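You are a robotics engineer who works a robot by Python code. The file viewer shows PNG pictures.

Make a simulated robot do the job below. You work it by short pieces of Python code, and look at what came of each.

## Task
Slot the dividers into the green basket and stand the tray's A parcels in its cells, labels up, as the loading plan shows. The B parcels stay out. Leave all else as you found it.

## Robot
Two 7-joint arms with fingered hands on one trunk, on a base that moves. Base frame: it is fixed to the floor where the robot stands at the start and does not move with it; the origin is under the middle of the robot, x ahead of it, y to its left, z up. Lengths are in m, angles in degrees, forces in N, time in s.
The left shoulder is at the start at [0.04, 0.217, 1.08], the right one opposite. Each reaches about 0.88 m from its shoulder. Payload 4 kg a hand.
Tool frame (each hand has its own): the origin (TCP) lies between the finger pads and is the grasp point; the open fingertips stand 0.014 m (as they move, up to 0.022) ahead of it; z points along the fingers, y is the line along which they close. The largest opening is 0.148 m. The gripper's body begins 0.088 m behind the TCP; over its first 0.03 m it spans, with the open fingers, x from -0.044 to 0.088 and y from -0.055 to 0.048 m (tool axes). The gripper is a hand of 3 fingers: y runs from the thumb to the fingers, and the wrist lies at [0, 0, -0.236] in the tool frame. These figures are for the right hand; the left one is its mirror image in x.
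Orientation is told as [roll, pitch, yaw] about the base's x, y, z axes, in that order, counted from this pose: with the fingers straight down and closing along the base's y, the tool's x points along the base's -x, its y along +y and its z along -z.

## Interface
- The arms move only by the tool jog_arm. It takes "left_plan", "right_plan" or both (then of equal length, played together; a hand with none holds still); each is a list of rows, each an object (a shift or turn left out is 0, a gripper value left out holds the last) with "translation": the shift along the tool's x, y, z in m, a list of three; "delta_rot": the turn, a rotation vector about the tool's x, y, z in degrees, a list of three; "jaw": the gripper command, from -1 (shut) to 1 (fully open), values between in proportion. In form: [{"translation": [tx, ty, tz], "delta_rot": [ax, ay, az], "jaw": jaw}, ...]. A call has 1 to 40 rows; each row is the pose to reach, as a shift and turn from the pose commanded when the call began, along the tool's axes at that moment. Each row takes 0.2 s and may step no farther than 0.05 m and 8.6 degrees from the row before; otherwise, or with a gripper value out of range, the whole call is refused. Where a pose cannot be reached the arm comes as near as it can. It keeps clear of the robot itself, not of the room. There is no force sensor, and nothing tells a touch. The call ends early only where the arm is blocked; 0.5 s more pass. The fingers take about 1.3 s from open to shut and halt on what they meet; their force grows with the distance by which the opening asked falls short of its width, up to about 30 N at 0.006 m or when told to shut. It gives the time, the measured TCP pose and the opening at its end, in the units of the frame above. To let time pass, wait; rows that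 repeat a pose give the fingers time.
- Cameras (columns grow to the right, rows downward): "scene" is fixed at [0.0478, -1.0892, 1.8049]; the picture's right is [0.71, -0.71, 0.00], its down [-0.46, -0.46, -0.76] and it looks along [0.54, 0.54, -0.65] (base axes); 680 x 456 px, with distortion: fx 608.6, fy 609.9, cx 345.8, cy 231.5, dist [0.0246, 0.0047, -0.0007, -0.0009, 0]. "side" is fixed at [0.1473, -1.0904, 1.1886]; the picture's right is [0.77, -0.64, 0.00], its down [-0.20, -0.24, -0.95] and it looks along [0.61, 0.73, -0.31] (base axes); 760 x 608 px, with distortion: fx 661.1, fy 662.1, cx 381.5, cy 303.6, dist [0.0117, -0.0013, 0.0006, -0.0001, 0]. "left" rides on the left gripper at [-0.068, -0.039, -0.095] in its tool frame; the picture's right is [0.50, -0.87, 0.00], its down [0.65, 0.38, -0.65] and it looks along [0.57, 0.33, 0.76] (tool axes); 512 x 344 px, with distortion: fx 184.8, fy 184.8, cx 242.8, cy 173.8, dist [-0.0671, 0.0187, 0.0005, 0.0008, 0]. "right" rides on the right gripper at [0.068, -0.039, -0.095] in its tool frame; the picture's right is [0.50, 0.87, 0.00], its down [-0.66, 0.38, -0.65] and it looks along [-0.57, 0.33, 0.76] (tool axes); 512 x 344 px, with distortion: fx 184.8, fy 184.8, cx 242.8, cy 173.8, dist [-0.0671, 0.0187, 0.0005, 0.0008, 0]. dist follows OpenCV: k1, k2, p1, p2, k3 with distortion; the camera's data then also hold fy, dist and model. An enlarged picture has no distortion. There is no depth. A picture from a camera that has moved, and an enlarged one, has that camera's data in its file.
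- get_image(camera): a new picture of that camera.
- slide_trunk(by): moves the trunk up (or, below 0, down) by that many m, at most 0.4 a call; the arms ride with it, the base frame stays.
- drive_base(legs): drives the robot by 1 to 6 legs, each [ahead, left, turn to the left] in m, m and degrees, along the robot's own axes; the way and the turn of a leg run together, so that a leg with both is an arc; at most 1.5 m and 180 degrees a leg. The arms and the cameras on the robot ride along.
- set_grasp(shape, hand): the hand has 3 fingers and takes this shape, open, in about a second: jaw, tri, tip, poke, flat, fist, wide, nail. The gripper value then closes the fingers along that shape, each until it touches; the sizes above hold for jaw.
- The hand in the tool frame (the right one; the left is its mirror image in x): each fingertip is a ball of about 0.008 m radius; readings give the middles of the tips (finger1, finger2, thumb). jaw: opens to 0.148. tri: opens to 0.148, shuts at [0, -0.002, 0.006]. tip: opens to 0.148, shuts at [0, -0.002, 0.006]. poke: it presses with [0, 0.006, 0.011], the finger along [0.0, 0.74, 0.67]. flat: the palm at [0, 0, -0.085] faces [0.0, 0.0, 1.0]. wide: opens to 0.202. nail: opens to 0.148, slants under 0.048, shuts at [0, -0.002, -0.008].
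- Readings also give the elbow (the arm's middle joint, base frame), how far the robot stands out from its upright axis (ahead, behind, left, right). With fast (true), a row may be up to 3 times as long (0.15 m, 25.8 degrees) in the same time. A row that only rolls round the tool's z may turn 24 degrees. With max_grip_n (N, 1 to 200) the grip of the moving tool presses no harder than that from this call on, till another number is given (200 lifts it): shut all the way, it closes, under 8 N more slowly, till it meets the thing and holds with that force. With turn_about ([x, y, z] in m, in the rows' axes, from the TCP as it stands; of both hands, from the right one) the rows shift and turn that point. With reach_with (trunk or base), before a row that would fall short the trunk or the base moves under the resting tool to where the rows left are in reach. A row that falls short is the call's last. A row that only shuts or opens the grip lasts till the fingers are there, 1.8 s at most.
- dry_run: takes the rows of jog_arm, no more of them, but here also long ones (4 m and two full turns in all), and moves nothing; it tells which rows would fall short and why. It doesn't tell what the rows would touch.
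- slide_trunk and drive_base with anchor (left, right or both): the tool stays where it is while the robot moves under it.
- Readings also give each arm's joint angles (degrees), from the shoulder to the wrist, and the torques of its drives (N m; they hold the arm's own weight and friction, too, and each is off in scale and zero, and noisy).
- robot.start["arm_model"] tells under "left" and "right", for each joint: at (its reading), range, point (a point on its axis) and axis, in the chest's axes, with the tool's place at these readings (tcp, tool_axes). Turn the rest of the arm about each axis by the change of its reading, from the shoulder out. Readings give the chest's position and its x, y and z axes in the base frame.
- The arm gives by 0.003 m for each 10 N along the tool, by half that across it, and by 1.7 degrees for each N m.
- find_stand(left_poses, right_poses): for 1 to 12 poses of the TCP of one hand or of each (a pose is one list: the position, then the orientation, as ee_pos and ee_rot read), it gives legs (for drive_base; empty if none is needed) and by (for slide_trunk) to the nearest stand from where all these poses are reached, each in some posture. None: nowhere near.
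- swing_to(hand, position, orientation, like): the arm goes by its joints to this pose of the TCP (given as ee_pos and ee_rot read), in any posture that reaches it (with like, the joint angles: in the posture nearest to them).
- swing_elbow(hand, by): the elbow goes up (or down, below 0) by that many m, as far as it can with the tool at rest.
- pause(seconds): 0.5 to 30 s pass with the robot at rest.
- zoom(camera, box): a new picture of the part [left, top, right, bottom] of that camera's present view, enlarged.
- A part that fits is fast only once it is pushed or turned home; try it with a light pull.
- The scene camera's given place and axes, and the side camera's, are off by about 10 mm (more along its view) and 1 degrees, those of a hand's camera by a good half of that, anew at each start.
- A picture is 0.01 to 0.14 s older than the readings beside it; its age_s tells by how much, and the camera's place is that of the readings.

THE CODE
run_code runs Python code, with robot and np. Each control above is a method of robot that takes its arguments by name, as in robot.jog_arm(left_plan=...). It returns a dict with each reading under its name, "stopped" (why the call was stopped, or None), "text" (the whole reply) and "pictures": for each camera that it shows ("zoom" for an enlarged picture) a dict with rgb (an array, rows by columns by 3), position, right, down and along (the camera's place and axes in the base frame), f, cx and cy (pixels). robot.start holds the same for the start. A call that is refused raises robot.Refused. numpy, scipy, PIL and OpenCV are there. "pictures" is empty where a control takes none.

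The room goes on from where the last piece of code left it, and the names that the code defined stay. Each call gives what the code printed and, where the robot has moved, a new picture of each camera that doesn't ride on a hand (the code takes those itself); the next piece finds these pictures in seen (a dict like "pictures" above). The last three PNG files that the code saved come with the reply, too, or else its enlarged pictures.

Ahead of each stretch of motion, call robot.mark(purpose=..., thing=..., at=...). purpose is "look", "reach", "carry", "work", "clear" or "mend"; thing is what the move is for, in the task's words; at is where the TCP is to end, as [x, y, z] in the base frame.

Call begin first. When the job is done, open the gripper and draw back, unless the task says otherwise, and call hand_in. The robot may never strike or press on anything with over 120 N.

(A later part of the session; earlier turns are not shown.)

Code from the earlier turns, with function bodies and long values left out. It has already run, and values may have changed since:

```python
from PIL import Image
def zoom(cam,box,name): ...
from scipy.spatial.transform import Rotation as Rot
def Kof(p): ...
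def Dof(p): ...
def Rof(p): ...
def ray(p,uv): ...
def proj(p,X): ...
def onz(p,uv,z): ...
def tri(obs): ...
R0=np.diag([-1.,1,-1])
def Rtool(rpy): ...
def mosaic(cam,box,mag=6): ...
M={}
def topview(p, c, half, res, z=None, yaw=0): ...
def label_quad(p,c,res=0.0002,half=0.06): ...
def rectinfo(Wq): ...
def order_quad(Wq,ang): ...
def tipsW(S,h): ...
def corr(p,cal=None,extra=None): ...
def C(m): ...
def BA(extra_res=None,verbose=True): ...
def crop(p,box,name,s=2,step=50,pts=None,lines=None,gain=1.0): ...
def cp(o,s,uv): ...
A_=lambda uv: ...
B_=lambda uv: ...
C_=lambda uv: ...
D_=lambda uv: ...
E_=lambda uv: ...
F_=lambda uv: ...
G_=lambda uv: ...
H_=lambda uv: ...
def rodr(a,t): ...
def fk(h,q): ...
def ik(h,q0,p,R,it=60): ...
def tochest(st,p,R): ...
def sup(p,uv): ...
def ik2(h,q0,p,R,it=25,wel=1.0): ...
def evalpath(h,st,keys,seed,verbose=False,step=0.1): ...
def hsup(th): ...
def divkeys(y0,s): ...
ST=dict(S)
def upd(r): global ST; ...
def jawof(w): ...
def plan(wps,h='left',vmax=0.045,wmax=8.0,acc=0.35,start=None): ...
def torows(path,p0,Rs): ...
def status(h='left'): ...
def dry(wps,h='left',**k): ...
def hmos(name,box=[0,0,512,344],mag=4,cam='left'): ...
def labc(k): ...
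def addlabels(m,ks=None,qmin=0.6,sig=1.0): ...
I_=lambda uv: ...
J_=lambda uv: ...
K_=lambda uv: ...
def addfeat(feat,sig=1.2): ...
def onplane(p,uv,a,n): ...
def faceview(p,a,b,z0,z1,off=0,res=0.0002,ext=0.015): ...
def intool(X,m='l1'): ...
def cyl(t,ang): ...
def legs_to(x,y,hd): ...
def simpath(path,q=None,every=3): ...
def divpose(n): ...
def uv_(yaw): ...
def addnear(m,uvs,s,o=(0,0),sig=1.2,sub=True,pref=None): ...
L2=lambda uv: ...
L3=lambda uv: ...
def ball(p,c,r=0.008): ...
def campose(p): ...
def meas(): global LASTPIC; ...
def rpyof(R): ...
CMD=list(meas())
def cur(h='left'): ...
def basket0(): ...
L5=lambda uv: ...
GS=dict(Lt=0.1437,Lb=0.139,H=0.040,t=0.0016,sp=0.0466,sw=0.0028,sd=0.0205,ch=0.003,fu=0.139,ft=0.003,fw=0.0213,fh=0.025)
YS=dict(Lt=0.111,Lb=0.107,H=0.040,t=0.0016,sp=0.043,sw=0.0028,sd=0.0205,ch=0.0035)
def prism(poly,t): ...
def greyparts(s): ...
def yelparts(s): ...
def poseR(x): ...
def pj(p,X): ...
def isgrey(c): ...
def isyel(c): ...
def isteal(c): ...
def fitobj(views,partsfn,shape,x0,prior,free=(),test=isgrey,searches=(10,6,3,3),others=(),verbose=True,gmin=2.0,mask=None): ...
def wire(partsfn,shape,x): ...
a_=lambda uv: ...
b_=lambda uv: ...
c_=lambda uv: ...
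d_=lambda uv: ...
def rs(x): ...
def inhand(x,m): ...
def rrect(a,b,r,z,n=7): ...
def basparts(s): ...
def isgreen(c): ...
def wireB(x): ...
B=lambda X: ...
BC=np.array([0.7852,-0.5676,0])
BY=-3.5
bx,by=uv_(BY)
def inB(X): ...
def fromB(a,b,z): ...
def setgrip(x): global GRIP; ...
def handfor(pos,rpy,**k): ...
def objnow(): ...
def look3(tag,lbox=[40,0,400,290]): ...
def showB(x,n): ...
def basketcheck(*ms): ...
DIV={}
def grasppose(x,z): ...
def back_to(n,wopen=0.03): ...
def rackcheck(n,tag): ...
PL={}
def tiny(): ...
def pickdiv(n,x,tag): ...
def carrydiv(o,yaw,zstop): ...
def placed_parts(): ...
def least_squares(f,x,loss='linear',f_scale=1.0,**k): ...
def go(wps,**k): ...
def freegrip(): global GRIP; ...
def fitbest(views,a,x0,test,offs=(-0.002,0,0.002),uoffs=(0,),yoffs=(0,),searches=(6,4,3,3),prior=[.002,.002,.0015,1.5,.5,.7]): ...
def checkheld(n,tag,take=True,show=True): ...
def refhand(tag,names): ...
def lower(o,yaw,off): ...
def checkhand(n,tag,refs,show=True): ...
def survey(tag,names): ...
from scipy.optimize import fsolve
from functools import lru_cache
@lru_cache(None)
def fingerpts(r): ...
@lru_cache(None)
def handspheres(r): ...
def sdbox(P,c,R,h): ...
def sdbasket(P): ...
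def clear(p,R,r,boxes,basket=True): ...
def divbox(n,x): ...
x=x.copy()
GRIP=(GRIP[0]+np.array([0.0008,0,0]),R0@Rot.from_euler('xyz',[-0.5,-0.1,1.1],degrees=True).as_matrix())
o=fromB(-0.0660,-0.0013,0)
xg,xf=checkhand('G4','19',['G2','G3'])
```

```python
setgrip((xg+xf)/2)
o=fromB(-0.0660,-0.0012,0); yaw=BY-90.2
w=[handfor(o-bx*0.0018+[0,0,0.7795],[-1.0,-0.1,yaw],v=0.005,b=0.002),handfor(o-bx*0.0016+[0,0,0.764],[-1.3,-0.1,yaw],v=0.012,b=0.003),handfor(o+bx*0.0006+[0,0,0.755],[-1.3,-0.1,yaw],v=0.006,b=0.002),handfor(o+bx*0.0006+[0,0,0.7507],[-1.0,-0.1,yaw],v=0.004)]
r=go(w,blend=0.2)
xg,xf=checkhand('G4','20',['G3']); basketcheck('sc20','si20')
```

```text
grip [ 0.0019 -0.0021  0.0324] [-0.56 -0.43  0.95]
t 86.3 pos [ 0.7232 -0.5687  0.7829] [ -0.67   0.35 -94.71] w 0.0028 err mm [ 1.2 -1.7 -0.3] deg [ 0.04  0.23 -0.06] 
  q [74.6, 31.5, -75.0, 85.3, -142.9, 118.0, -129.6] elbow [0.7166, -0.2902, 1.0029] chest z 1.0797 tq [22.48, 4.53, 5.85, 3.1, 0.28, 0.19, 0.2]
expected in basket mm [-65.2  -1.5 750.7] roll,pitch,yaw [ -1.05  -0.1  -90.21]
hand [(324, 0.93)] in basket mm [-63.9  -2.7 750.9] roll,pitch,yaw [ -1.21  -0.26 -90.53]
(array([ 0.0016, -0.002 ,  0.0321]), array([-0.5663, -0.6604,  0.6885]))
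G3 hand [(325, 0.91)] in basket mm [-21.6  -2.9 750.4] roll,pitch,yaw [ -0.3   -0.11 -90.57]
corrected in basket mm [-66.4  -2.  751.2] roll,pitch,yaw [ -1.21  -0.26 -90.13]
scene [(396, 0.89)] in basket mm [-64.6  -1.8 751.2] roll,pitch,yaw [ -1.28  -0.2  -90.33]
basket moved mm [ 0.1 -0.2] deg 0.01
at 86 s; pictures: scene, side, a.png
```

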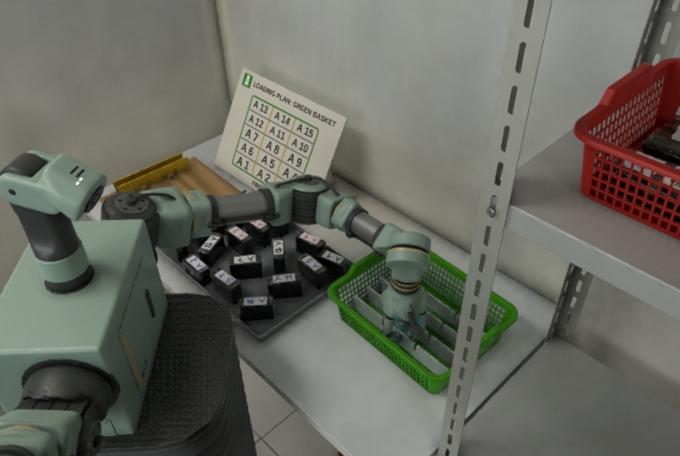

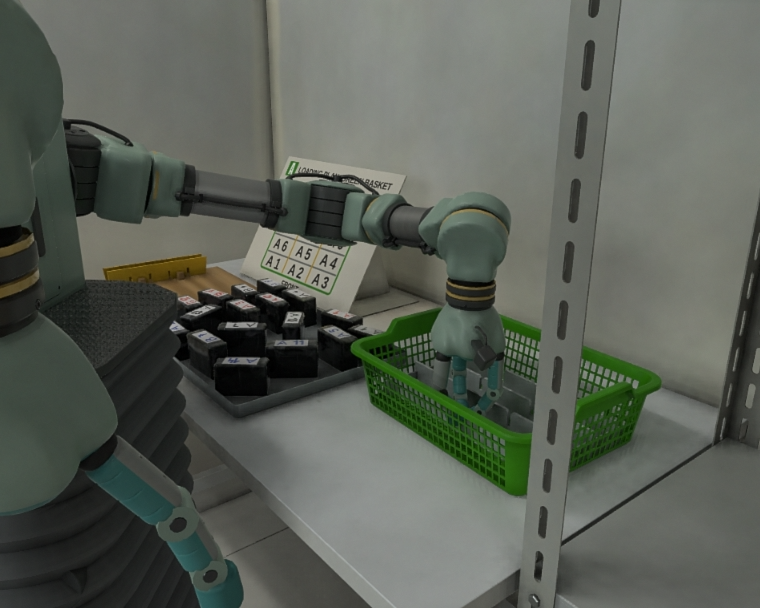

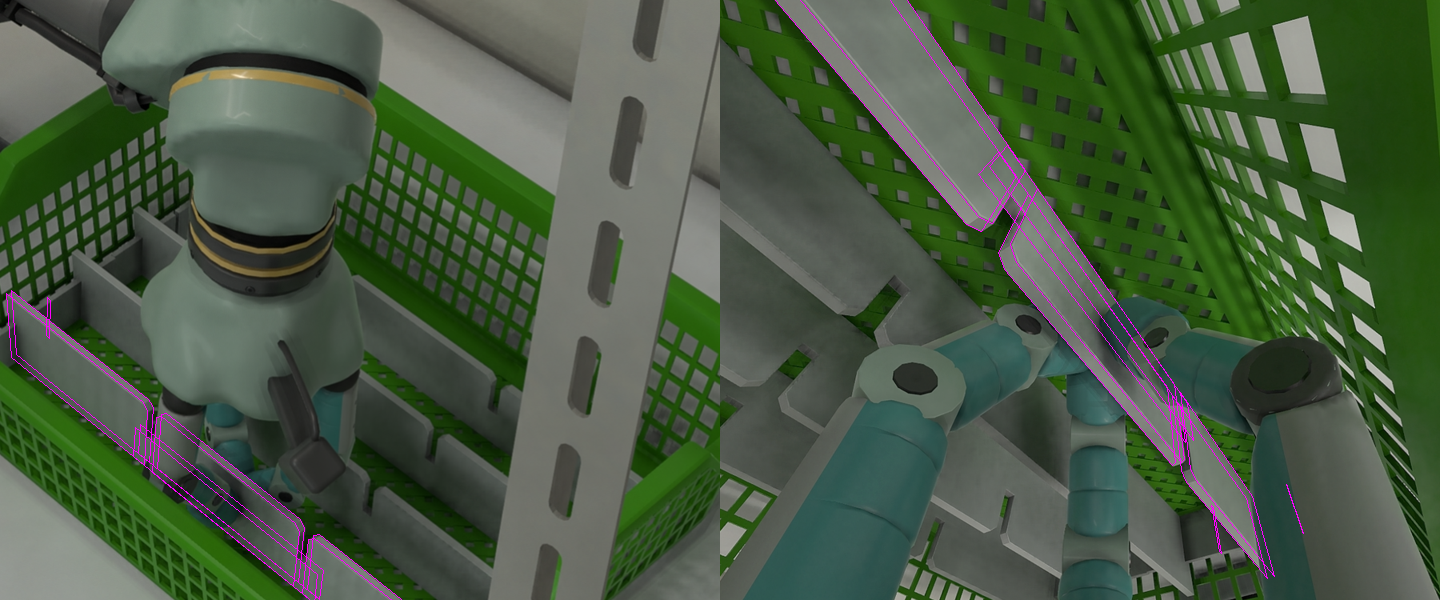

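```python
PL['G4']=xf.copy()
for n in('Y1','Y2'):
    xx,inf=fitbest([C(m) for m in('l13','l17','l18','l1','l2')],(yelparts,YS),DIV[n],isyel,offs=(-.002,0,.002),searches=(6,4,3,3),prior=[.002,.002,.001,3,.3,.7]); print(n,xx,inf,'top',xx[:3]+poseR(xx)[:,2]*0.04); DIV[n]=xx
def ygrasp(x,z,dy=0.0018):
    ex,ey=uv_(x[5]); g=x[:3]+poseR(x)[:,2]*0.033+ey*dy; return dict(p=[g[0],g[1],z],rpy=[0,0,x[5]-0.8])
for gz in(0.037,0.039):
  for r_ in(0.018,0.02):
    g=ygrasp(DIV['Y1'],DIV['Y1'][2]+gz); bxs={n:(DIV[n][:3]+poseR(DIV[n])[:,2]*0.02,poseR(DIV[n]),np.array([0.112,0.0016,0.02])) for n in('Y1','Y2')}
    print(gz,r_,clear(np.array(g['p']),Rtool(g['rpy']),r_,bxs,basket=False))
p,R=cur(); g=ygrasp(DIV['Y1'],0.818)
robot.mark(purpose='clear',thing='fourth grey divider',at=[float(p[0]),float(p[1]),0.88])
go([],grip=0.017,blend=0.2); p,R=cur(); y0=rpyof(R)[2]
robot.mark(purpose='reach',thing='first yellow divider',at=[float(g['p'][0]),float(g['p'][1]),0.793])
w=[dict(p=p+[0.0005,0,0.025],rpy=[-3,0,y0],v=0.02,b=0.008),dict(p=[p[0]+0.01,p[1]+0.01,0.895],rpy=[-2,0,y0],b=0.035),dict(p=[0.735,-0.17,0.895],rpy=[0,0,(y0+g['rpy'][2])/2],b=0.12),dict(p=[g['p'][0]+0.002,g['p'][1]-0.01,0.865],rpy=g['rpy'],w=0.023,b=0.04),g]
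rr=dry(w); assert 'every row is in reach' in rr['text']
r=go(w)
x=rackcheck('Y1','21'); survey('21',['G1','G2','G3','G4'])
```

```text
Y1 [ 0.6819  0.3245  0.7553 -0.4637 -0.0951 -3.0306] [(311, 0.76), (370, 0.88), (332, 0.77), (371, 0.84), (373, 0.81)] top [0.6819 0.3248 0.7953]
Y2 [ 0.6832  0.3543  0.7549 -1.462  -0.0504 -3.0126] [(164, 0.95), (352, 0.9), (186, 0.85), (190, 0.87), (194, 0.83)] top [0.6833 0.3553 0.7949]
0.037 0.018 {'Y1': (0.2, 'f13'), 'Y2': (2.1, 'f23')}
0.037 0.02 {'Y1': (1.2, 'f13'), 'Y2': (1.3, 'f23')}
0.039 0.018 {'Y1': (0.2, 'f13'), 'Y2': (3.1, 'f23')}
0.039 0.02 {'Y1': (1.2, 'f13'), 'Y2': (2.4, 'f23')}
t 87.6 pos [ 0.723  -0.5691  0.7826] [ -0.69   0.34 -94.72] w 0.0176 err mm [ 0.8 -1.7 -0.5] deg [ 0.02  0.2  -0.06] 
  q [74.6, 31.5, -75.0, 85.3, -142.9, 117.9, -129.6] elbow [0.7156, -0.2891, 1.0033] chest z 1.0797 tq [22.72, 4.92, 5.76, 3.26, 0.48, 0.37, 0.12]
26 rows; every row is in reach
left fingertips at the last pose, as now bent (base frame): [[0.693, 0.333, 0.812], [0.666, 0.335, 0.812], [0.679, 0.309, 0.812]]
t 94.0 pos [0.6794 0.3285 0.8204] [ 0.16 -0.09 -3.53] w 0.023 err mm [-2.6  1.9  2.4] deg [ 0.16 -0.1   0.3 ] 
  q [84.0, 125.5, -99.7, 53.7, -107.6, 96.2, -152.3] elbow [0.4534, 0.1643, 1.0984] chest z 1.082 tq [-6.31, 6.56, 4.61, 1.09, 0.29, 0.26, 0.16]
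pose [0.6815 0.3249 0.7556] [-0.68 -0.08 -2.95] {} [(395, 0.94)]
diff [-0.4  0.4  0.3] [-0.22  0.02  0.08] (array([-0.0021, -0.0043,  0.0647]), array([-0.9108,  0.004 ,  0.5113]))
G1 placed [(376, 0.87), (198, 0.84)] in basket mm [ 62.7  -1.2 750.6] roll,pitch,yaw [ -0.67  -0.08 -90.24]
G2 placed [(420, 0.94), (249, 0.89)] in basket mm [ 19.1  -1.1 750.6] roll,pitch,yaw [ -0.7   -0.06 -90.02]
G3 placed [(452, 0.92), (242, 0.97)] in basket mm [-24.2  -2.1 750.7] roll,pitch,yaw [ -0.71  -0.07 -90.43]
G4 placed [(102, 0.66), (45, 0.31)] in basket mm [-66.1  -0.6 750.6] roll,pitch,yaw [ -0.39  -0.13 -90.07]
basket moved mm [-1.5 -0.1] deg -0.01
at 94 s; pictures: scene, side, a.png
```

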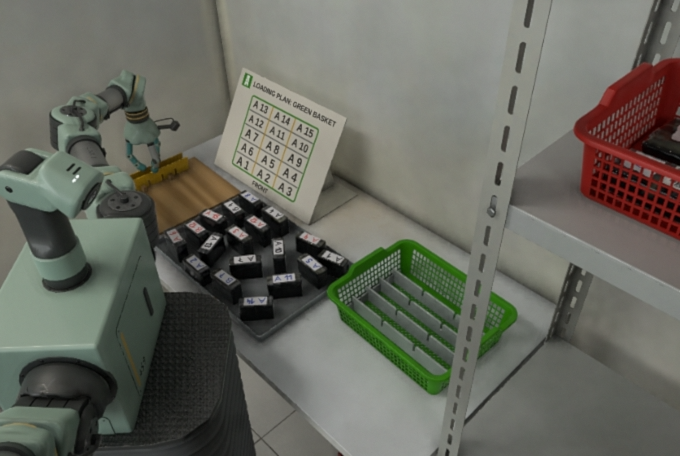

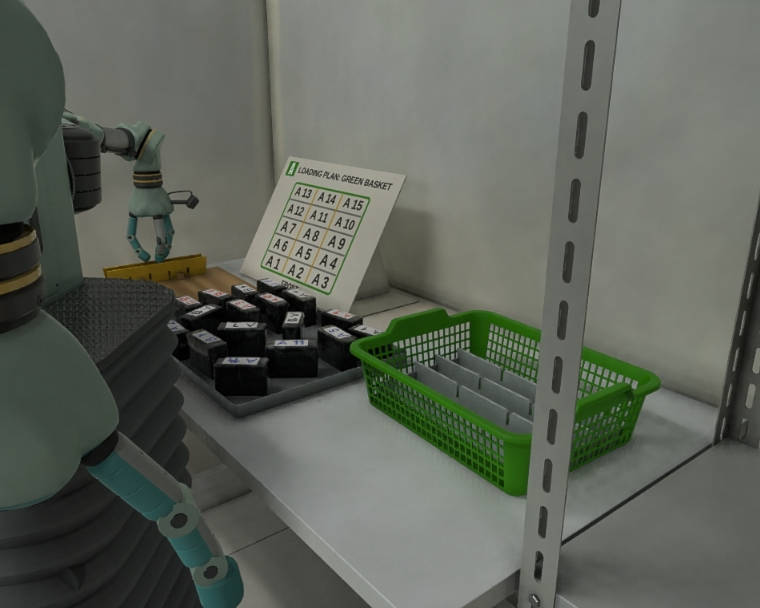

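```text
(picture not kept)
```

```python
BC=BC+np.array([-0.0016,-0.0001,0])
def pickyel(n,x,tag,dy=0.0024):
    g=ygrasp(x,x[2]+0.038,dy); g['v']=0.012
    g0=dict(g,p=[g['p'][0],g['p'][1],0.811],b=0.004)
    go([g0,g],grip=0.0,blend=0.3)
    hmos('l'+tag,[40,0,400,290],3)
    xx,inf=fitbest([C('l'+tag)],(yelparts,YS),x,isyel,offs=(-.002,0,.002),searches=(10,6,3,3),prior=[.002,.002,.001,3,.5,1]); print(xx,inf,inhand(xx,'l'+tag),ST['left_fingertips'])
    assert 0.001<ST['left_gripper_width']<0.008
    setgrip(xx); return xx
robot.mark(purpose='reach',thing='first yellow divider',at=[0.682,0.327,0.793])
xx=pickyel('Y1',x,'22')
crop(C('l22'),[100,50,1000,800],'a.png',0.8,step=0,gain=1.2,lines=wire(yelparts,YS,xx))
```

```text
t 96.3 pos [0.6826 0.3268 0.7917] [ 0.08 -0.13 -3.51] w 0.0039 err mm [ 1.  -0.9 -1.9] deg [ 0.07 -0.14  0.23] 
  q [88.2, 124.6, -104.3, 52.7, -107.4, 93.2, -151.0] elbow [0.4584, 0.1666, 1.0811] chest z 1.082 tq [-5.46, 4.46, 3.82, 0.54, 0.26, 0.25, 0.18]
[ 0.6806  0.3252  0.7564  0.5216 -0.0189 -3.0098] [(425, 0.97)] (array([ 0.002 , -0.002 ,  0.0356]), array([0.4667, 0.1442, 0.4182])) [[-0.0041, 0.0046, 0.0052], [0.0062, 0.0038, 0.004], [0.0007, -0.0102, 0.0045]]
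grip [ 0.0012 -0.0023  0.0367] [0.5  0.02 0.67]
at 96 s; pictures: scene, side, a.png
```

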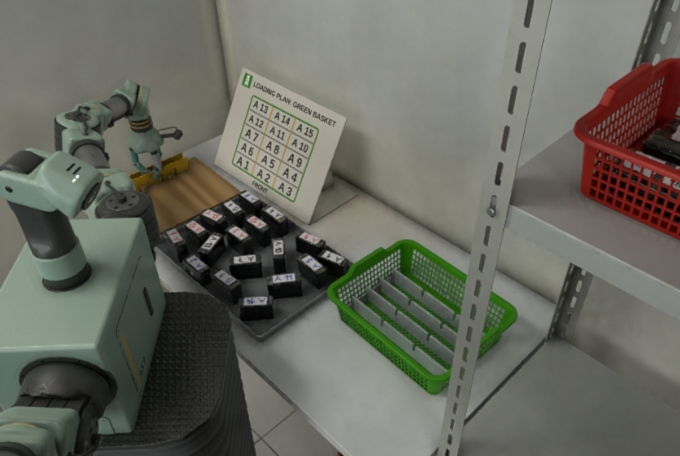

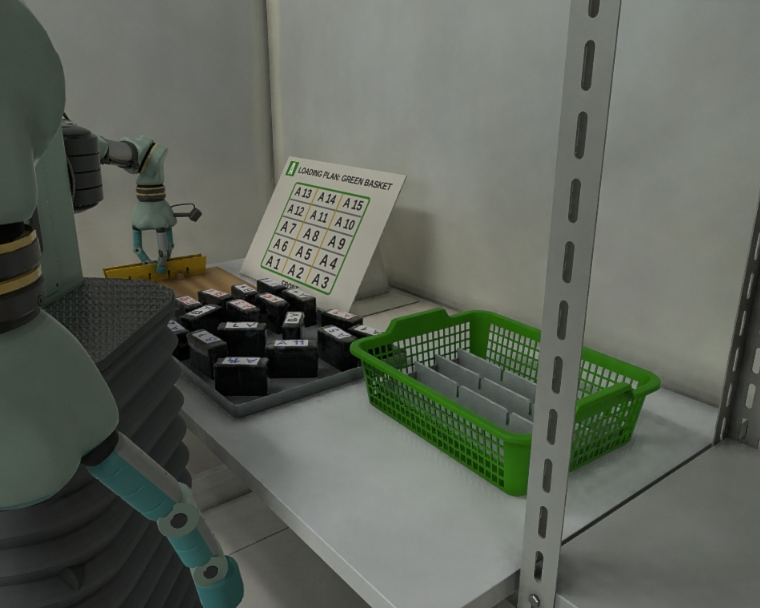

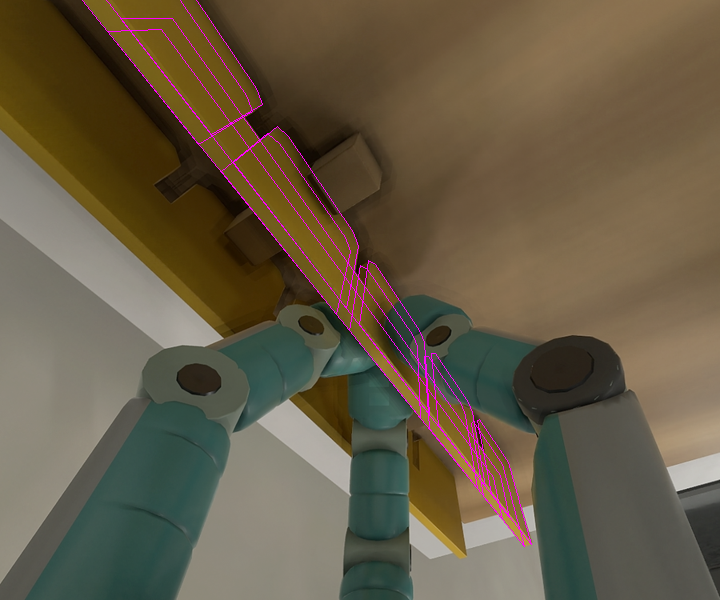

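```python
freegrip()
def slotline(side):
    pts=np.array([PL[n][:3]+poseR(PL[n])[:,0]*(-side*GS['sp']) for n in('G1','G2','G3','G4')]); return np.array([inB(q) for q in pts])
print(slotline(-1)*1e3)
def carryyel(o,zstop):
    p,R=cur(); yaw=BY-0.2
    w=[dict(p=[p[0],p[1],p[2]+0.03],v=0.015,b=0.008),dict(p=[p[0]+0.004,p[1]-0.007,0.885],b=0.04),dict(p=[0.74,-0.17,0.915],b=0.12),handfor(o+[0,0,0.885],[-0.5,0,yaw],b=0.035),handfor(o+[0,0,0.84],[-0.5,0,yaw],v=0.03),handfor(o+[0,0,zstop],[-0.5,0,yaw],v=0.02)]
    rr=dry(w); assert 'every row is in reach' in rr['text']
    return go(w)
o=fromB(-0.0005,-0.0483,0)
robot.mark(purpose='carry',thing='first yellow divider',at=[float(o[0]),float(o[1]),0.80])
r=carryyel(o,0.801)
look3('23',[0,0,460,300]); x0=objnow(); showB(x0,'expected')
xl,inf=fitbest([C('l23')],(yelparts,YS),x0,isyel,offs=(-0.0015,0,0.0015),uoffs=(-.002,0,.002),yoffs=(-.8,0,.8)); showB(xl,'hand '+str(inf)); print(inhand(xl,'l23'))
xf,inf=fitbest([C('sc23'),C('si23')],(yelparts,YS),xl,isyel,offs=(-0.0015,0,0.0015),uoffs=(-.0015,0,.0015)); showB(xf,'fixed '+str(inf))
d=refhand('23',['G1','G2','G3','G4'])
crop(C('l23'),[0,0,1350,850],'a.png',1,step=0,gain=1.2,lines=sum([wire(greyparts,GS,PL[n]) for n in PL],[]))
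```

```text
[[ 64.1233 -48.026  750.6889]
 [ 20.6592 -47.9302 750.6893]
 [-22.9168 -48.8926 750.7846]
 [-64.542  -47.4485 750.7519]]
30 rows; every row is in reach
left fingertips at the last pose, as now bent (base frame): [[0.784, -0.612, 0.834], [0.774, -0.611, 0.835], [0.779, -0.625, 0.834]]
t 103.5 pos [ 0.7785 -0.6171  0.8377] [-0.08 -0.03 -4.38] w 0.0039 err mm [-3.2 -3.4  0. ] deg [-0.09 -0.12  0.02] 
  q [83.1, 23.0, -75.4, 62.0, -142.3, 119.9, -54.3] elbow [0.7041, -0.3446, 1.0435] chest z 1.0803 tq [25.25, 4.57, 4.86, 3.33, 0.32, 0.17, 0.21]
expected in basket mm [ -3.  -51.4 801. ] roll,pitch,yaw [-0.54 -0.06 -0.19]
hand [(440, 0.95)] in basket mm [ -3.9 -52.1 801.9] roll,pitch,yaw [-0.69  0.3  -0.98]
(array([ 0.0015, -0.0024,  0.0351]), array([-0.6336,  0.3652, -0.1168]))
fixed [(230, 0.96), (310, 0.92)] in basket mm [ -2.2 -52.9 803.4] roll,pitch,yaw [-0.34  0.65 -0.59]
G1 hand [(481, 0.9)] in basket mm [ 63.2  -0.7 750.7] roll,pitch,yaw [ -0.8   -0.12 -90.4 ]
G2 hand [(506, 0.9)] in basket mm [ 20.2  -0.1 750.4] roll,pitch,yaw [  0.63  -0.16 -90.15]
G3 hand [(235, 0.88)] in basket mm [-22.9  -0.9 750.6] roll,pitch,yaw [  0.14  -0.21 -90.44]
G4 hand [(245, 0.81)] in basket mm [-66.8  -0.9 750.7] roll,pitch,yaw [  0.12  -0.16 -90.15]
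at 103 s; pictures: scene, side, a.png
```

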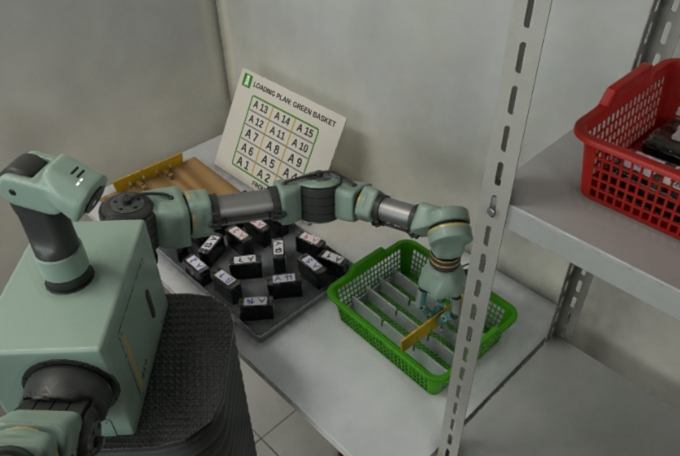

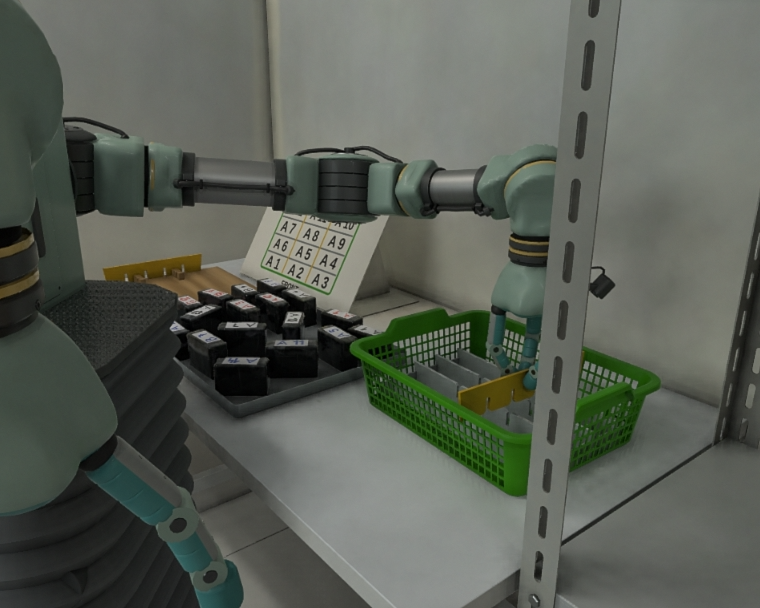

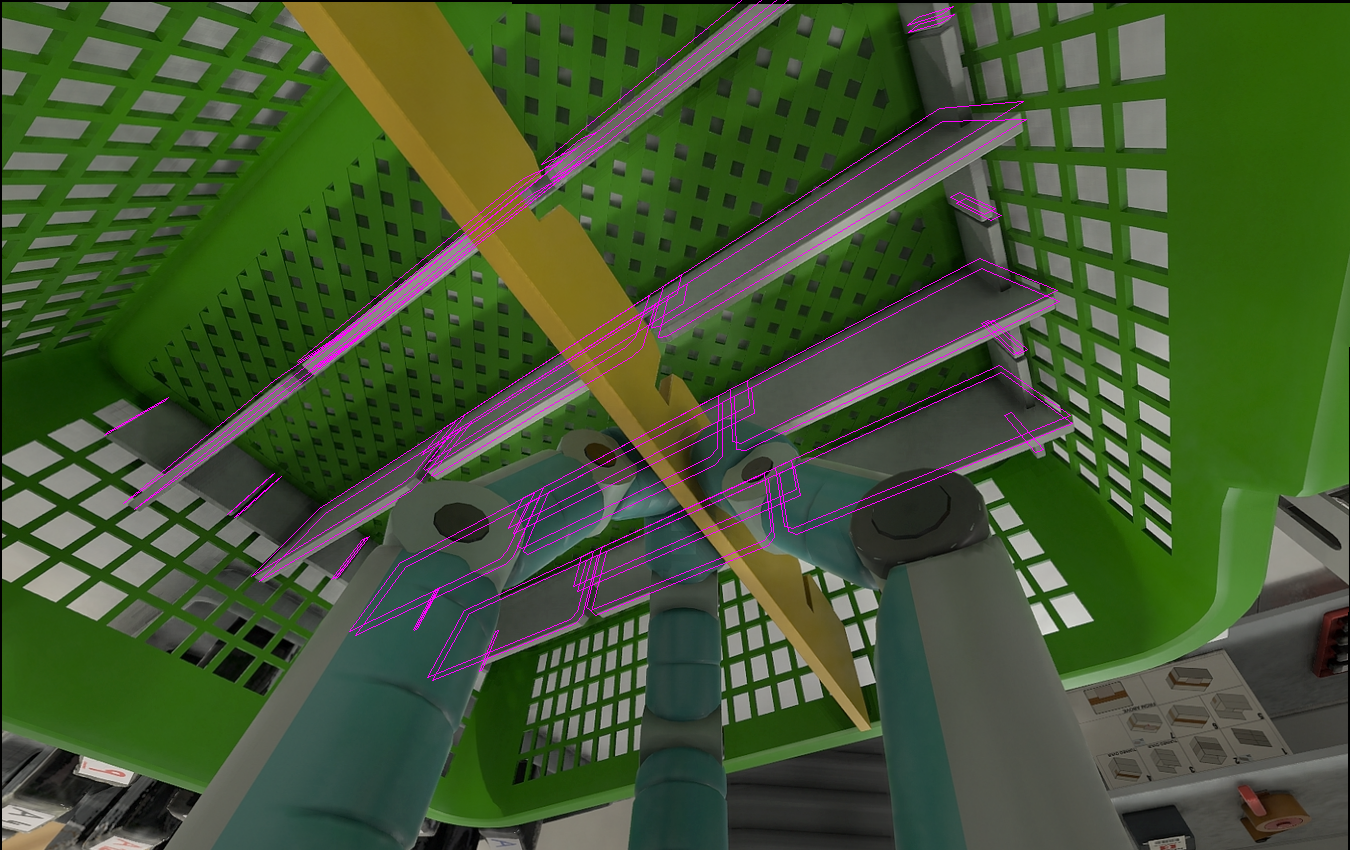

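```python
xg=(xl+xf)/2; setgrip(xg)
o=xg[:3]+bx*0.0019+by*0.0047; o[2]=0; print(inB(o))
bxs={n:divbox(n,PL[n]) for n in('G2','G3')}
for z in(0.758,0.76,0.762,0.764):
    h=handfor(o+[0,0,z],[-0.5,0,BY]); print(z,clear(h['p'],h['R'],0.0115,bxs),clear(h['p'],h['R'],0.018,bxs))
```

```text
grip [ 0.0013 -0.0034  0.035 ] [-0.48  0.44  0.1 ]
[-0.0011 -0.0478  0.    ]
0.758 {'basket': (55.8, 'thj'), 'G2': (-5.0, 'f13'), 'G3': (-3.8, 'f23')} {'basket': (51.2, 'thj'), 'G2': (-8.8, 'f13'), 'G3': (-6.7, 'f23')}
0.76 {'basket': (56.1, 'thj'), 'G2': (-3.2, 'f13'), 'G3': (-2.5, 'f23')} {'basket': (51.5, 'thj'), 'G2': (-6.9, 'f13'), 'G3': (-6.2, 'f23')}
0.762 {'basket': (56.5, 'thj'), 'G2': (-2.0, 'f13'), 'G3': (-0.8, 'f23')} {'basket': (51.8, 'thj'), 'G2': (-5.3, 'f13'), 'G3': (-4.7, 'f23')}
0.764 {'basket': (56.8, 'thj'), 'G2': (-0.7, 'f13'), 'G3': (0.7, 'f23')} {'basket': (52.2, 'thj'), 'G2': (-4.5, 'f13'), 'G3': (-2.9, 'f23')}
at 103 s; pictures: none, as the robot has not moved
```

```python
def slotin(o,yaw):
    w=[handfor(o+[0,0,0.7965],[-0.5,0,yaw],v=0.004,b=0.002),handfor(o+[0,0,0.784],[-0.5,0,yaw],v=0.005,b=0.002),handfor(o+[0,0,0.7668],[-0.5,0,yaw],v=0.007)]
    return go(w,blend=0.2)
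r=slotin(o,BY)
def checkyel(tag,show=True):
    look3(tag,[0,0,460,300]); x0=objnow(); showB(x0,'expected')
    xl,inf=fitbest([C('l'+tag)],(yelparts,YS),x0,isyel,offs=(-0.0015,0,0.0015),uoffs=(-.002,0,.002),yoffs=(-.8,0,.8)); showB(xl,'hand '+str(inf)); print(inhand(xl,'l'+tag))
    xf,inf=fitbest([C('sc'+tag),C('si'+tag)],(yelparts,YS),xl,isyel,offs=(-0.0015,0,0.0015),uoffs=(-.0015,0,.0015)); showB(xf,'fixed '+str(inf))
    if show:
        A=crop(C('sc'+tag),[200,250,1000,850],None,1,step=0,gain=1.2); b=crop(C('l'+tag),[250,50,1050,650],None,1,step=0,gain=1.2)
        Image.fromarray(np.hstack([np.array(A),np.array(b)])).save('a.png')
    return xl,xf
xl,xf=checkyel('24'); basketcheck('sc24','si24')
```

```text
t 105.5 pos [ 0.7818 -0.612   0.8026] [-0.26 -0.43 -3.38] w 0.0039 err mm [1.  0.  0.8] deg [-0.24  0.02  0.22] 
  q [80.5, 24.2, -77.5, 63.0, -139.7, 114.0, -50.0] elbow [0.7049, -0.3359, 1.0294] chest z 1.0806 tq [24.3, 4.12, 4.39, 3.0, 0.2, 0.25, 0.2]
expected in basket mm [ -0.9 -47.8 767. ] roll,pitch,yaw [-0.55  0.    0.04]
hand [(429, 0.95)] in basket mm [ -0.5 -46.5 767.8] roll,pitch,yaw [-0.92  0.26 -0.17]
(array([ 0.0018, -0.0025,  0.0351]), array([-0.7079,  0.7281, -0.2144]))
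fixed [(193, 0.96), (165, 0.92)] in basket mm [  0.1 -46.8 768.9] roll,pitch,yaw [-0.59  0.68  0.21]
basket moved mm [-1.5 -0.1] deg -0.05
at 105 s; pictures: scene, side, a.png
```

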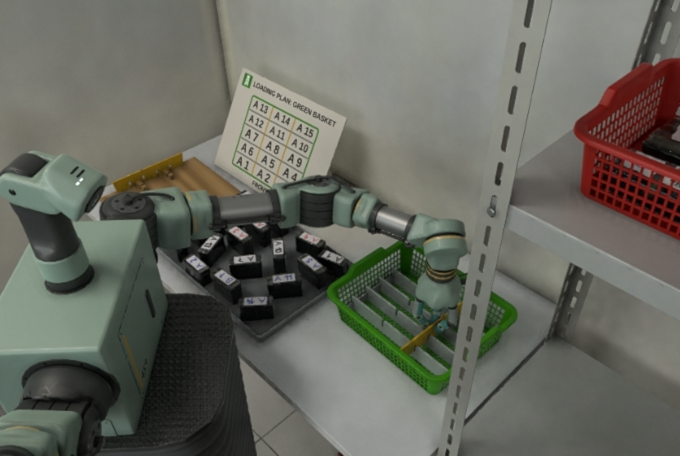

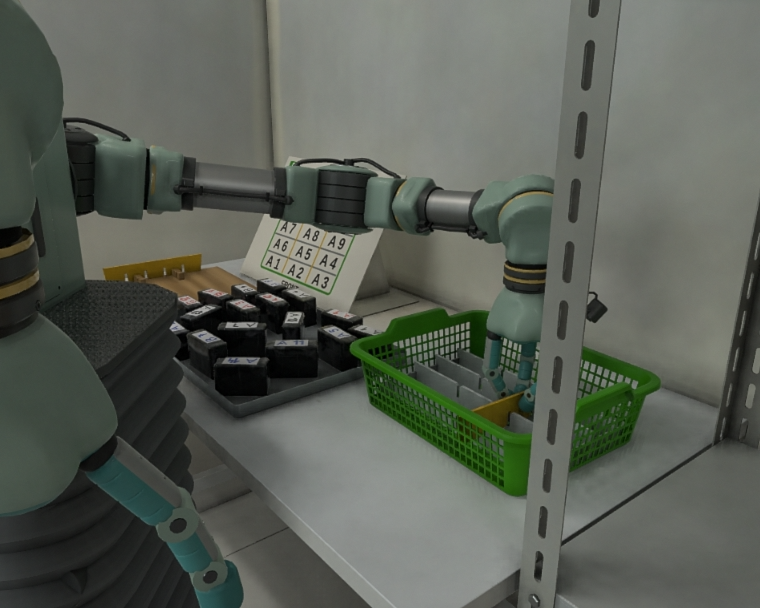

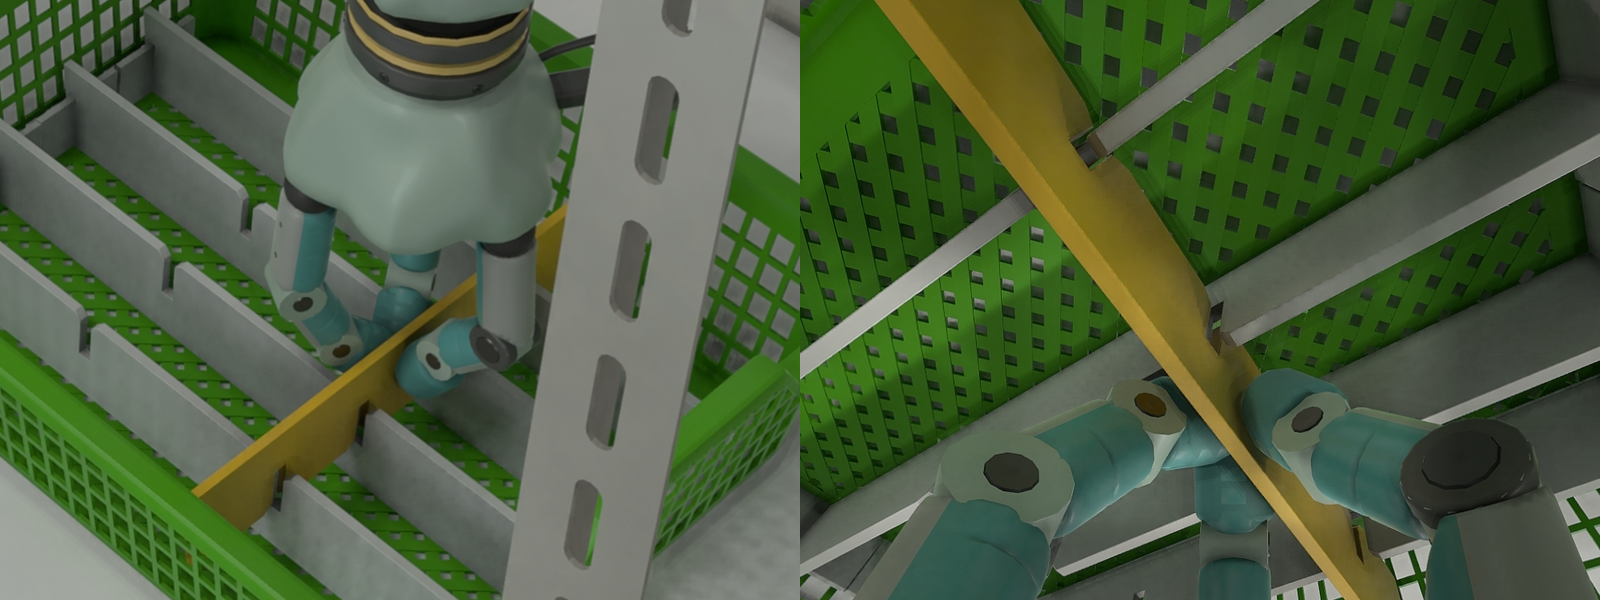

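```python
robot.mark(purpose='clear',thing='first yellow divider',at=[float(v) for v in CMD[0]])
r=go([],grip=0.017,blend=0.2)
look3('25',[0,0,460,300])
def findyel(tag,x0):
    best=None
    for z in(0.7507,0.754,0.758,0.763,0.768):
        xi=x0.copy(); xi[2]=z; xi[4]=0
        xx,inf=fitbest([C('l'+tag),C('sc'+tag),C('si'+tag)],(yelparts,YS),xi,isyel,offs=(-.001,0,.001),searches=(6,4,3)); s=sum(a*b for a,b in inf)
        if best is None or s>best[0]: best=(s,xx,inf)
    showB(best[1],'yellow '+str(best[2])); return best[1]
PL['Y1']=findyel('25',xl)
A=crop(C('sc25'),[200,250,1000,850],None,1,step=0,gain=1.2); b=crop(C('l25'),[250,50,1050,650],None,1,step=0,gain=1.2)
Image.fromarray(np.hstack([np.array(A),np.array(b)])).save('a.png')
```

```text
t 106.9 pos [ 0.7817 -0.6118  0.8021] [-0.2  -0.42 -3.54] w 0.0157 err mm [0.7 0.2 0.1] deg [-0.13  0.02  0.02] 
  q [80.5, 24.2, -77.5, 63.0, -139.7, 113.9, -50.0] elbow [0.7049, -0.3359, 1.0294] chest z 1.0805 tq [25.72, 4.25, 4.84, 2.59, 0.21, 0.19, 0.17]
yellow [(374, 0.95), (174, 0.94), (94, 0.99)] in basket mm [  1.4 -50.2 751.1] roll,pitch,yaw [-4.11 -0.14  0.46]
at 107 s; pictures: scene, side, a.png
```

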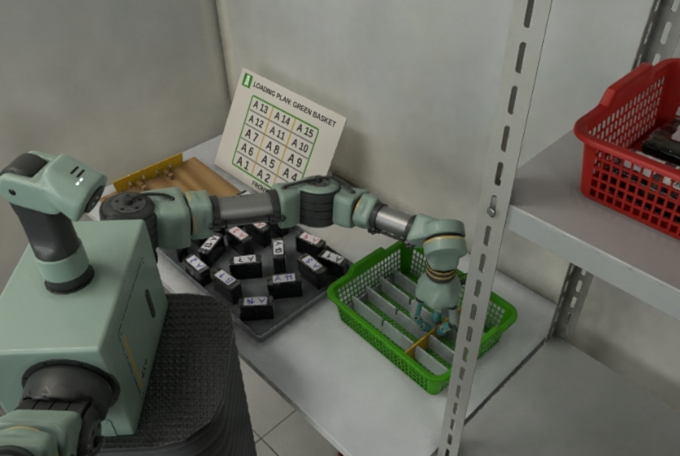

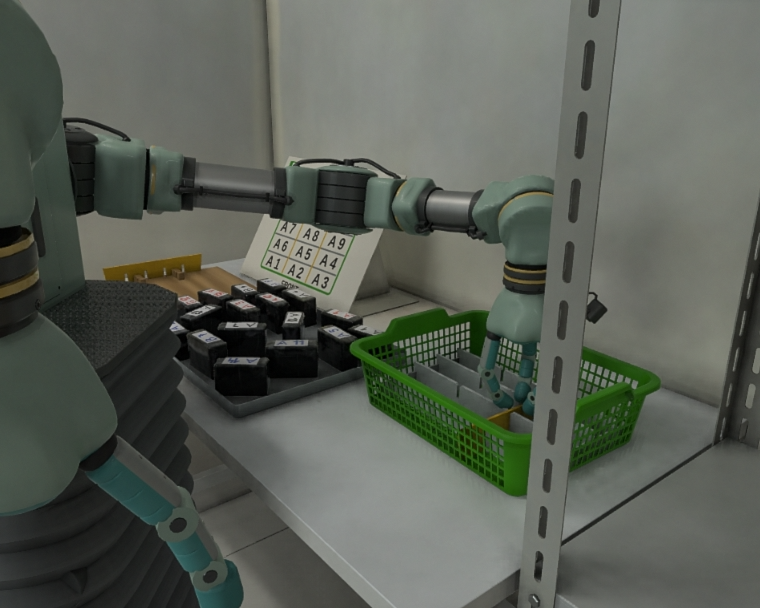

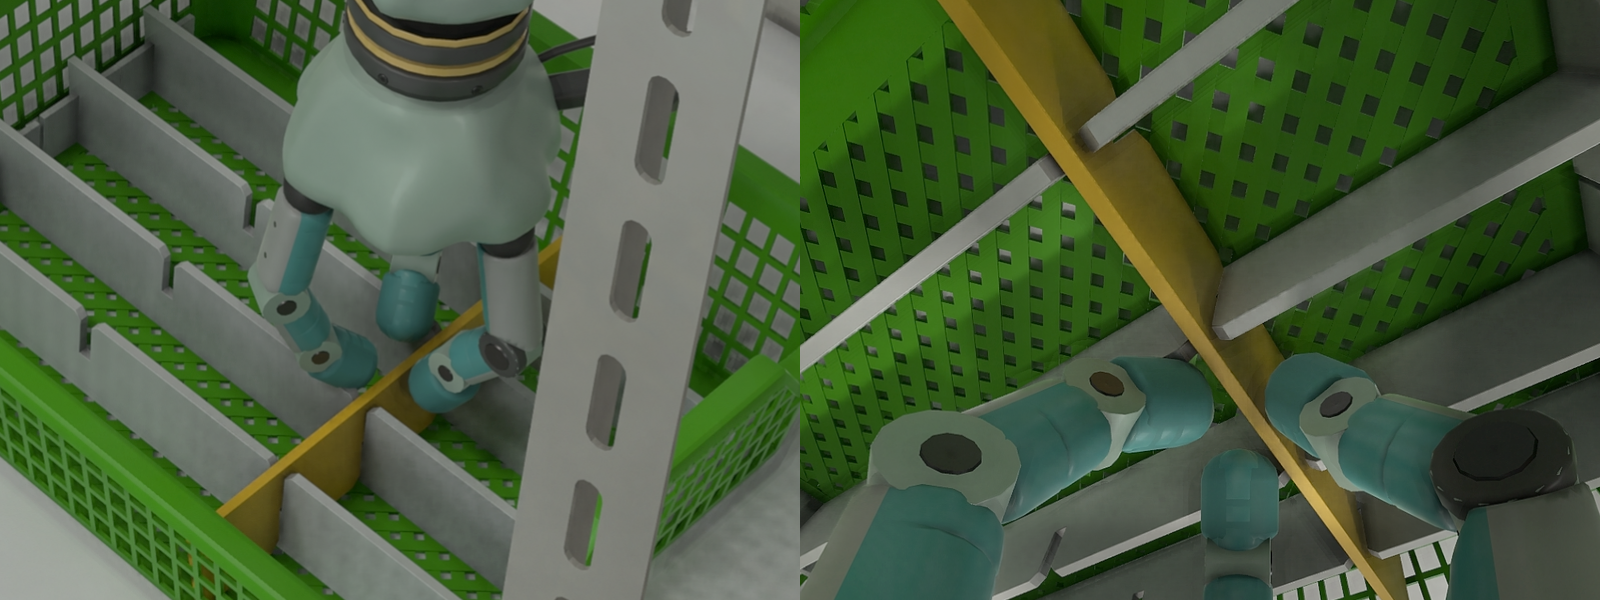

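```python
p,R=cur(); g=ygrasp(DIV['Y2'],0.817,0.003)
robot.mark(purpose='reach',thing='second yellow divider',at=[float(g['p'][0]),float(g['p'][1]),0.793])
w=[dict(p=p+[0,0,0.02],v=0.02,b=0.008),dict(p=[p[0],p[1]+0.02,0.895],b=0.04),dict(p=[0.735,-0.17,0.895],b=0.12),dict(p=[g['p'][0]+0.002,g['p'][1]-0.01,0.865],rpy=g['rpy'],w=0.03,b=0.04),g]
rr=dry(w); assert 'every row is in reach' in rr['text']
r=go(w)
hmos('l26',[40,0,400,290],3)
x,inf=fitbest([C('l26')],(yelparts,YS),DIV['Y2'],isyel,offs=(-.002,0,.002),searches=(10,6,3,3),prior=[.002,.002,.001,3,.3,1]); print(x,inf,inhand(x,'l26'))
survey('26',['G1','G2','G3','G4','Y1']); print(slotline(1)*1e3)
```

```text
27 rows; every row is in reach
left fingertips at the last pose, as now bent (base frame): [[0.7, 0.366, 0.813], [0.674, 0.368, 0.812], [0.685, 0.343, 0.812]]
t 112.9 pos [0.6857 0.3616 0.8175] [-0.06 -0.11 -4.  ] w 0.0299 err mm [2.3 3.5 0.5] deg [-0.07 -0.1  -0.19] 
  q [86.2, 117.5, -103.6, 32.3, -104.9, 99.1, -167.4] elbow [0.5001, 0.1507, 1.0813] chest z 1.0794 tq [-4.36, 5.77, 2.42, 0.51, 0.2, 0.25, 0.19]
[ 0.6831  0.3539  0.7554 -0.819   0.0454 -2.981 ] [(402, 0.94)] (array([ 0.0026, -0.0081,  0.0615]), array([-0.7917,  0.1606,  1.0288]))
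G1 placed [(342, 0.95), (186, 0.85)] in basket mm [ 66.3  -0.4 750.6] roll,pitch,yaw [ -0.67  -0.09 -89.9 ]
G2 placed [(367, 0.91), (221, 0.9)] in basket mm [ 23.8  -0.7 750.6] roll,pitch,yaw [ -0.67  -0.08 -89.91]
G3 placed [(424, 0.93), (224, 0.93)] in basket mm [-20.8  -1.1 750.7] roll,pitch,yaw [ -0.72  -0.08 -89.51]
G4 placed [(403, 0.94), (82, 0.89)] in basket mm [-64.2  -1.9 750.9] roll,pitch,yaw [ -0.7   -0.06 -89.25]
Y1 placed [(208, 0.99), (114, 0.99)] in basket mm [  1.9 -49.6 751. ] roll,pitch,yaw [-2.34  0.21  0.43]
basket moved mm [-1.5 -0.1] deg -0.01
[[ 66.1935  46.5803 750.5226]
 [ 23.6966  46.3385 750.5815]
 [-21.2313  45.8584 750.6489]
 [-64.854   45.104  750.8252]]
at 113 s; pictures: scene, side, a.png
```

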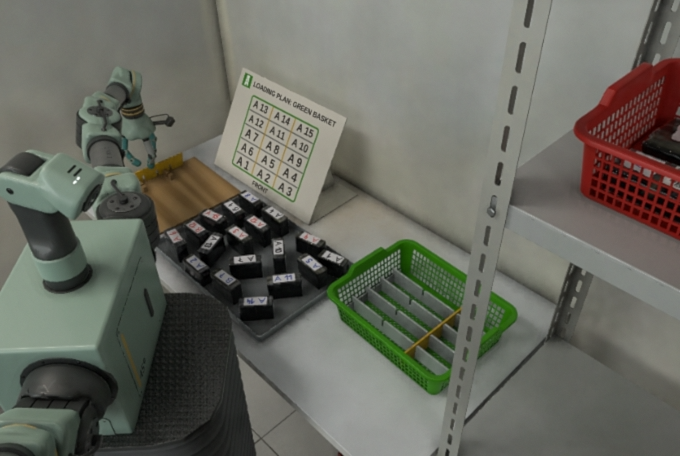

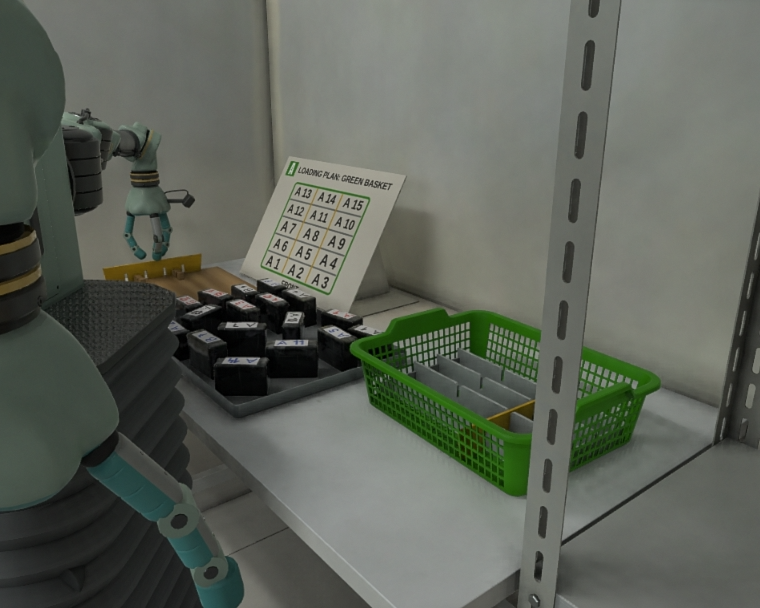

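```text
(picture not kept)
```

```python
xx=pickyel('Y2',x,'27',dy=0.0022); freegrip()
GRIP=(GRIP[0],R0@Rot.from_euler('xyz',[-0.5,0.2,0.4],degrees=True).as_matrix())
o=fromB(0.001,0.046,0)
robot.mark(purpose='carry',thing='second yellow divider',at=[float(o[0]),float(o[1]),0.80])
r=carryyel(o,0.801)
xl,xf=checkyel('28',show=False); d=refhand('28',['G1','G2','G3','G4'])
crop(C('l28'),[200,0,1200,750],'a.png',0.8,step=0,gain=1.2,lines=wire(yelparts,YS,xl))
```

```text
t 116.2 pos [0.6827 0.3552 0.7928] [-0.02 -0.12 -3.98] w 0.0047 err mm [-0.6 -1.3 -0.6] deg [-0.02 -0.12 -0.2 ] 
  q [91.0, 119.8, -105.0, 37.6, -108.4, 97.0, -163.0] elbow [0.4857, 0.1566, 1.0713] chest z 1.0795 tq [-5.03, 3.62, 3.43, 1.12, 0.43, 0.78, 0.22]
[ 0.6813  0.3527  0.7561 -0.6683 -0.8846 -2.7441] [(427, 0.95)] (array([ 0.0014, -0.0023,  0.0362]), array([-0.632 , -0.7458,  1.2241])) [[-0.0047, 0.0034, 0.0054], [0.0055, 0.0043, 0.0053], [-0.0001, -0.0098, 0.0054]]
grip [ 0.0016 -0.0035  0.0371] [-0.66 -0.85  1.1 ]
28 rows; every row is in reach
left fingertips at the last pose, as now bent (base frame): [[0.796, -0.516, 0.833], [0.786, -0.515, 0.833], [0.79, -0.53, 0.833]]
t 122.6 pos [ 0.7889 -0.5197  0.838 ] [ 0.01 -0.14 -4.01] w 0.0047 err mm [-0.3 -1.2 -0.2] deg [0.01 0.06 0.09] 
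  q [79.7, 39.1, -72.8, 82.5, -142.4, 123.2, -51.9] elbow [0.7316, -0.2464, 1.0356] chest z 1.0804 tq [22.76, 5.79, 5.51, 2.5, 0.32, 0.13, 0.09]
expected in basket mm [  0.8  45.  800.9] roll,pitch,yaw [-0.49  0.03 -0.16]
hand [(442, 0.94)] in basket mm [  2.   45.4 802.1] roll,pitch,yaw [-1.53 -1.    0.96]
(array([ 0.001 , -0.0029,  0.036 ]), array([-1.5523, -0.824 ,  1.4821]))
fixed [(305, 0.94), (419, 0.92)] in basket mm [  3.1  45.1 803.6] roll,pitch,yaw [-0.94 -0.91  1.3 ]
G1 hand [(329, 0.88)] in basket mm [ 65.4  -0.5 750.6] roll,pitch,yaw [ -1.17  -0.09 -90.08]
G2 hand [(369, 0.93)] in basket mm [ 23.8  -0.5 750.6] roll,pitch,yaw [  0.72  -0.1  -90.11]
G3 hand [(336, 0.96)] in basket mm [-20.6  -0.7 750.8] roll,pitch,yaw [  0.48  -0.16 -89.62]
G4 hand [(324, 0.9)] in basket mm [-64.1  -1.1 750.3] roll,pitch,yaw [  0.25  -0.09 -89.36]
at 123 s; pictures: scene, side, a.png
```

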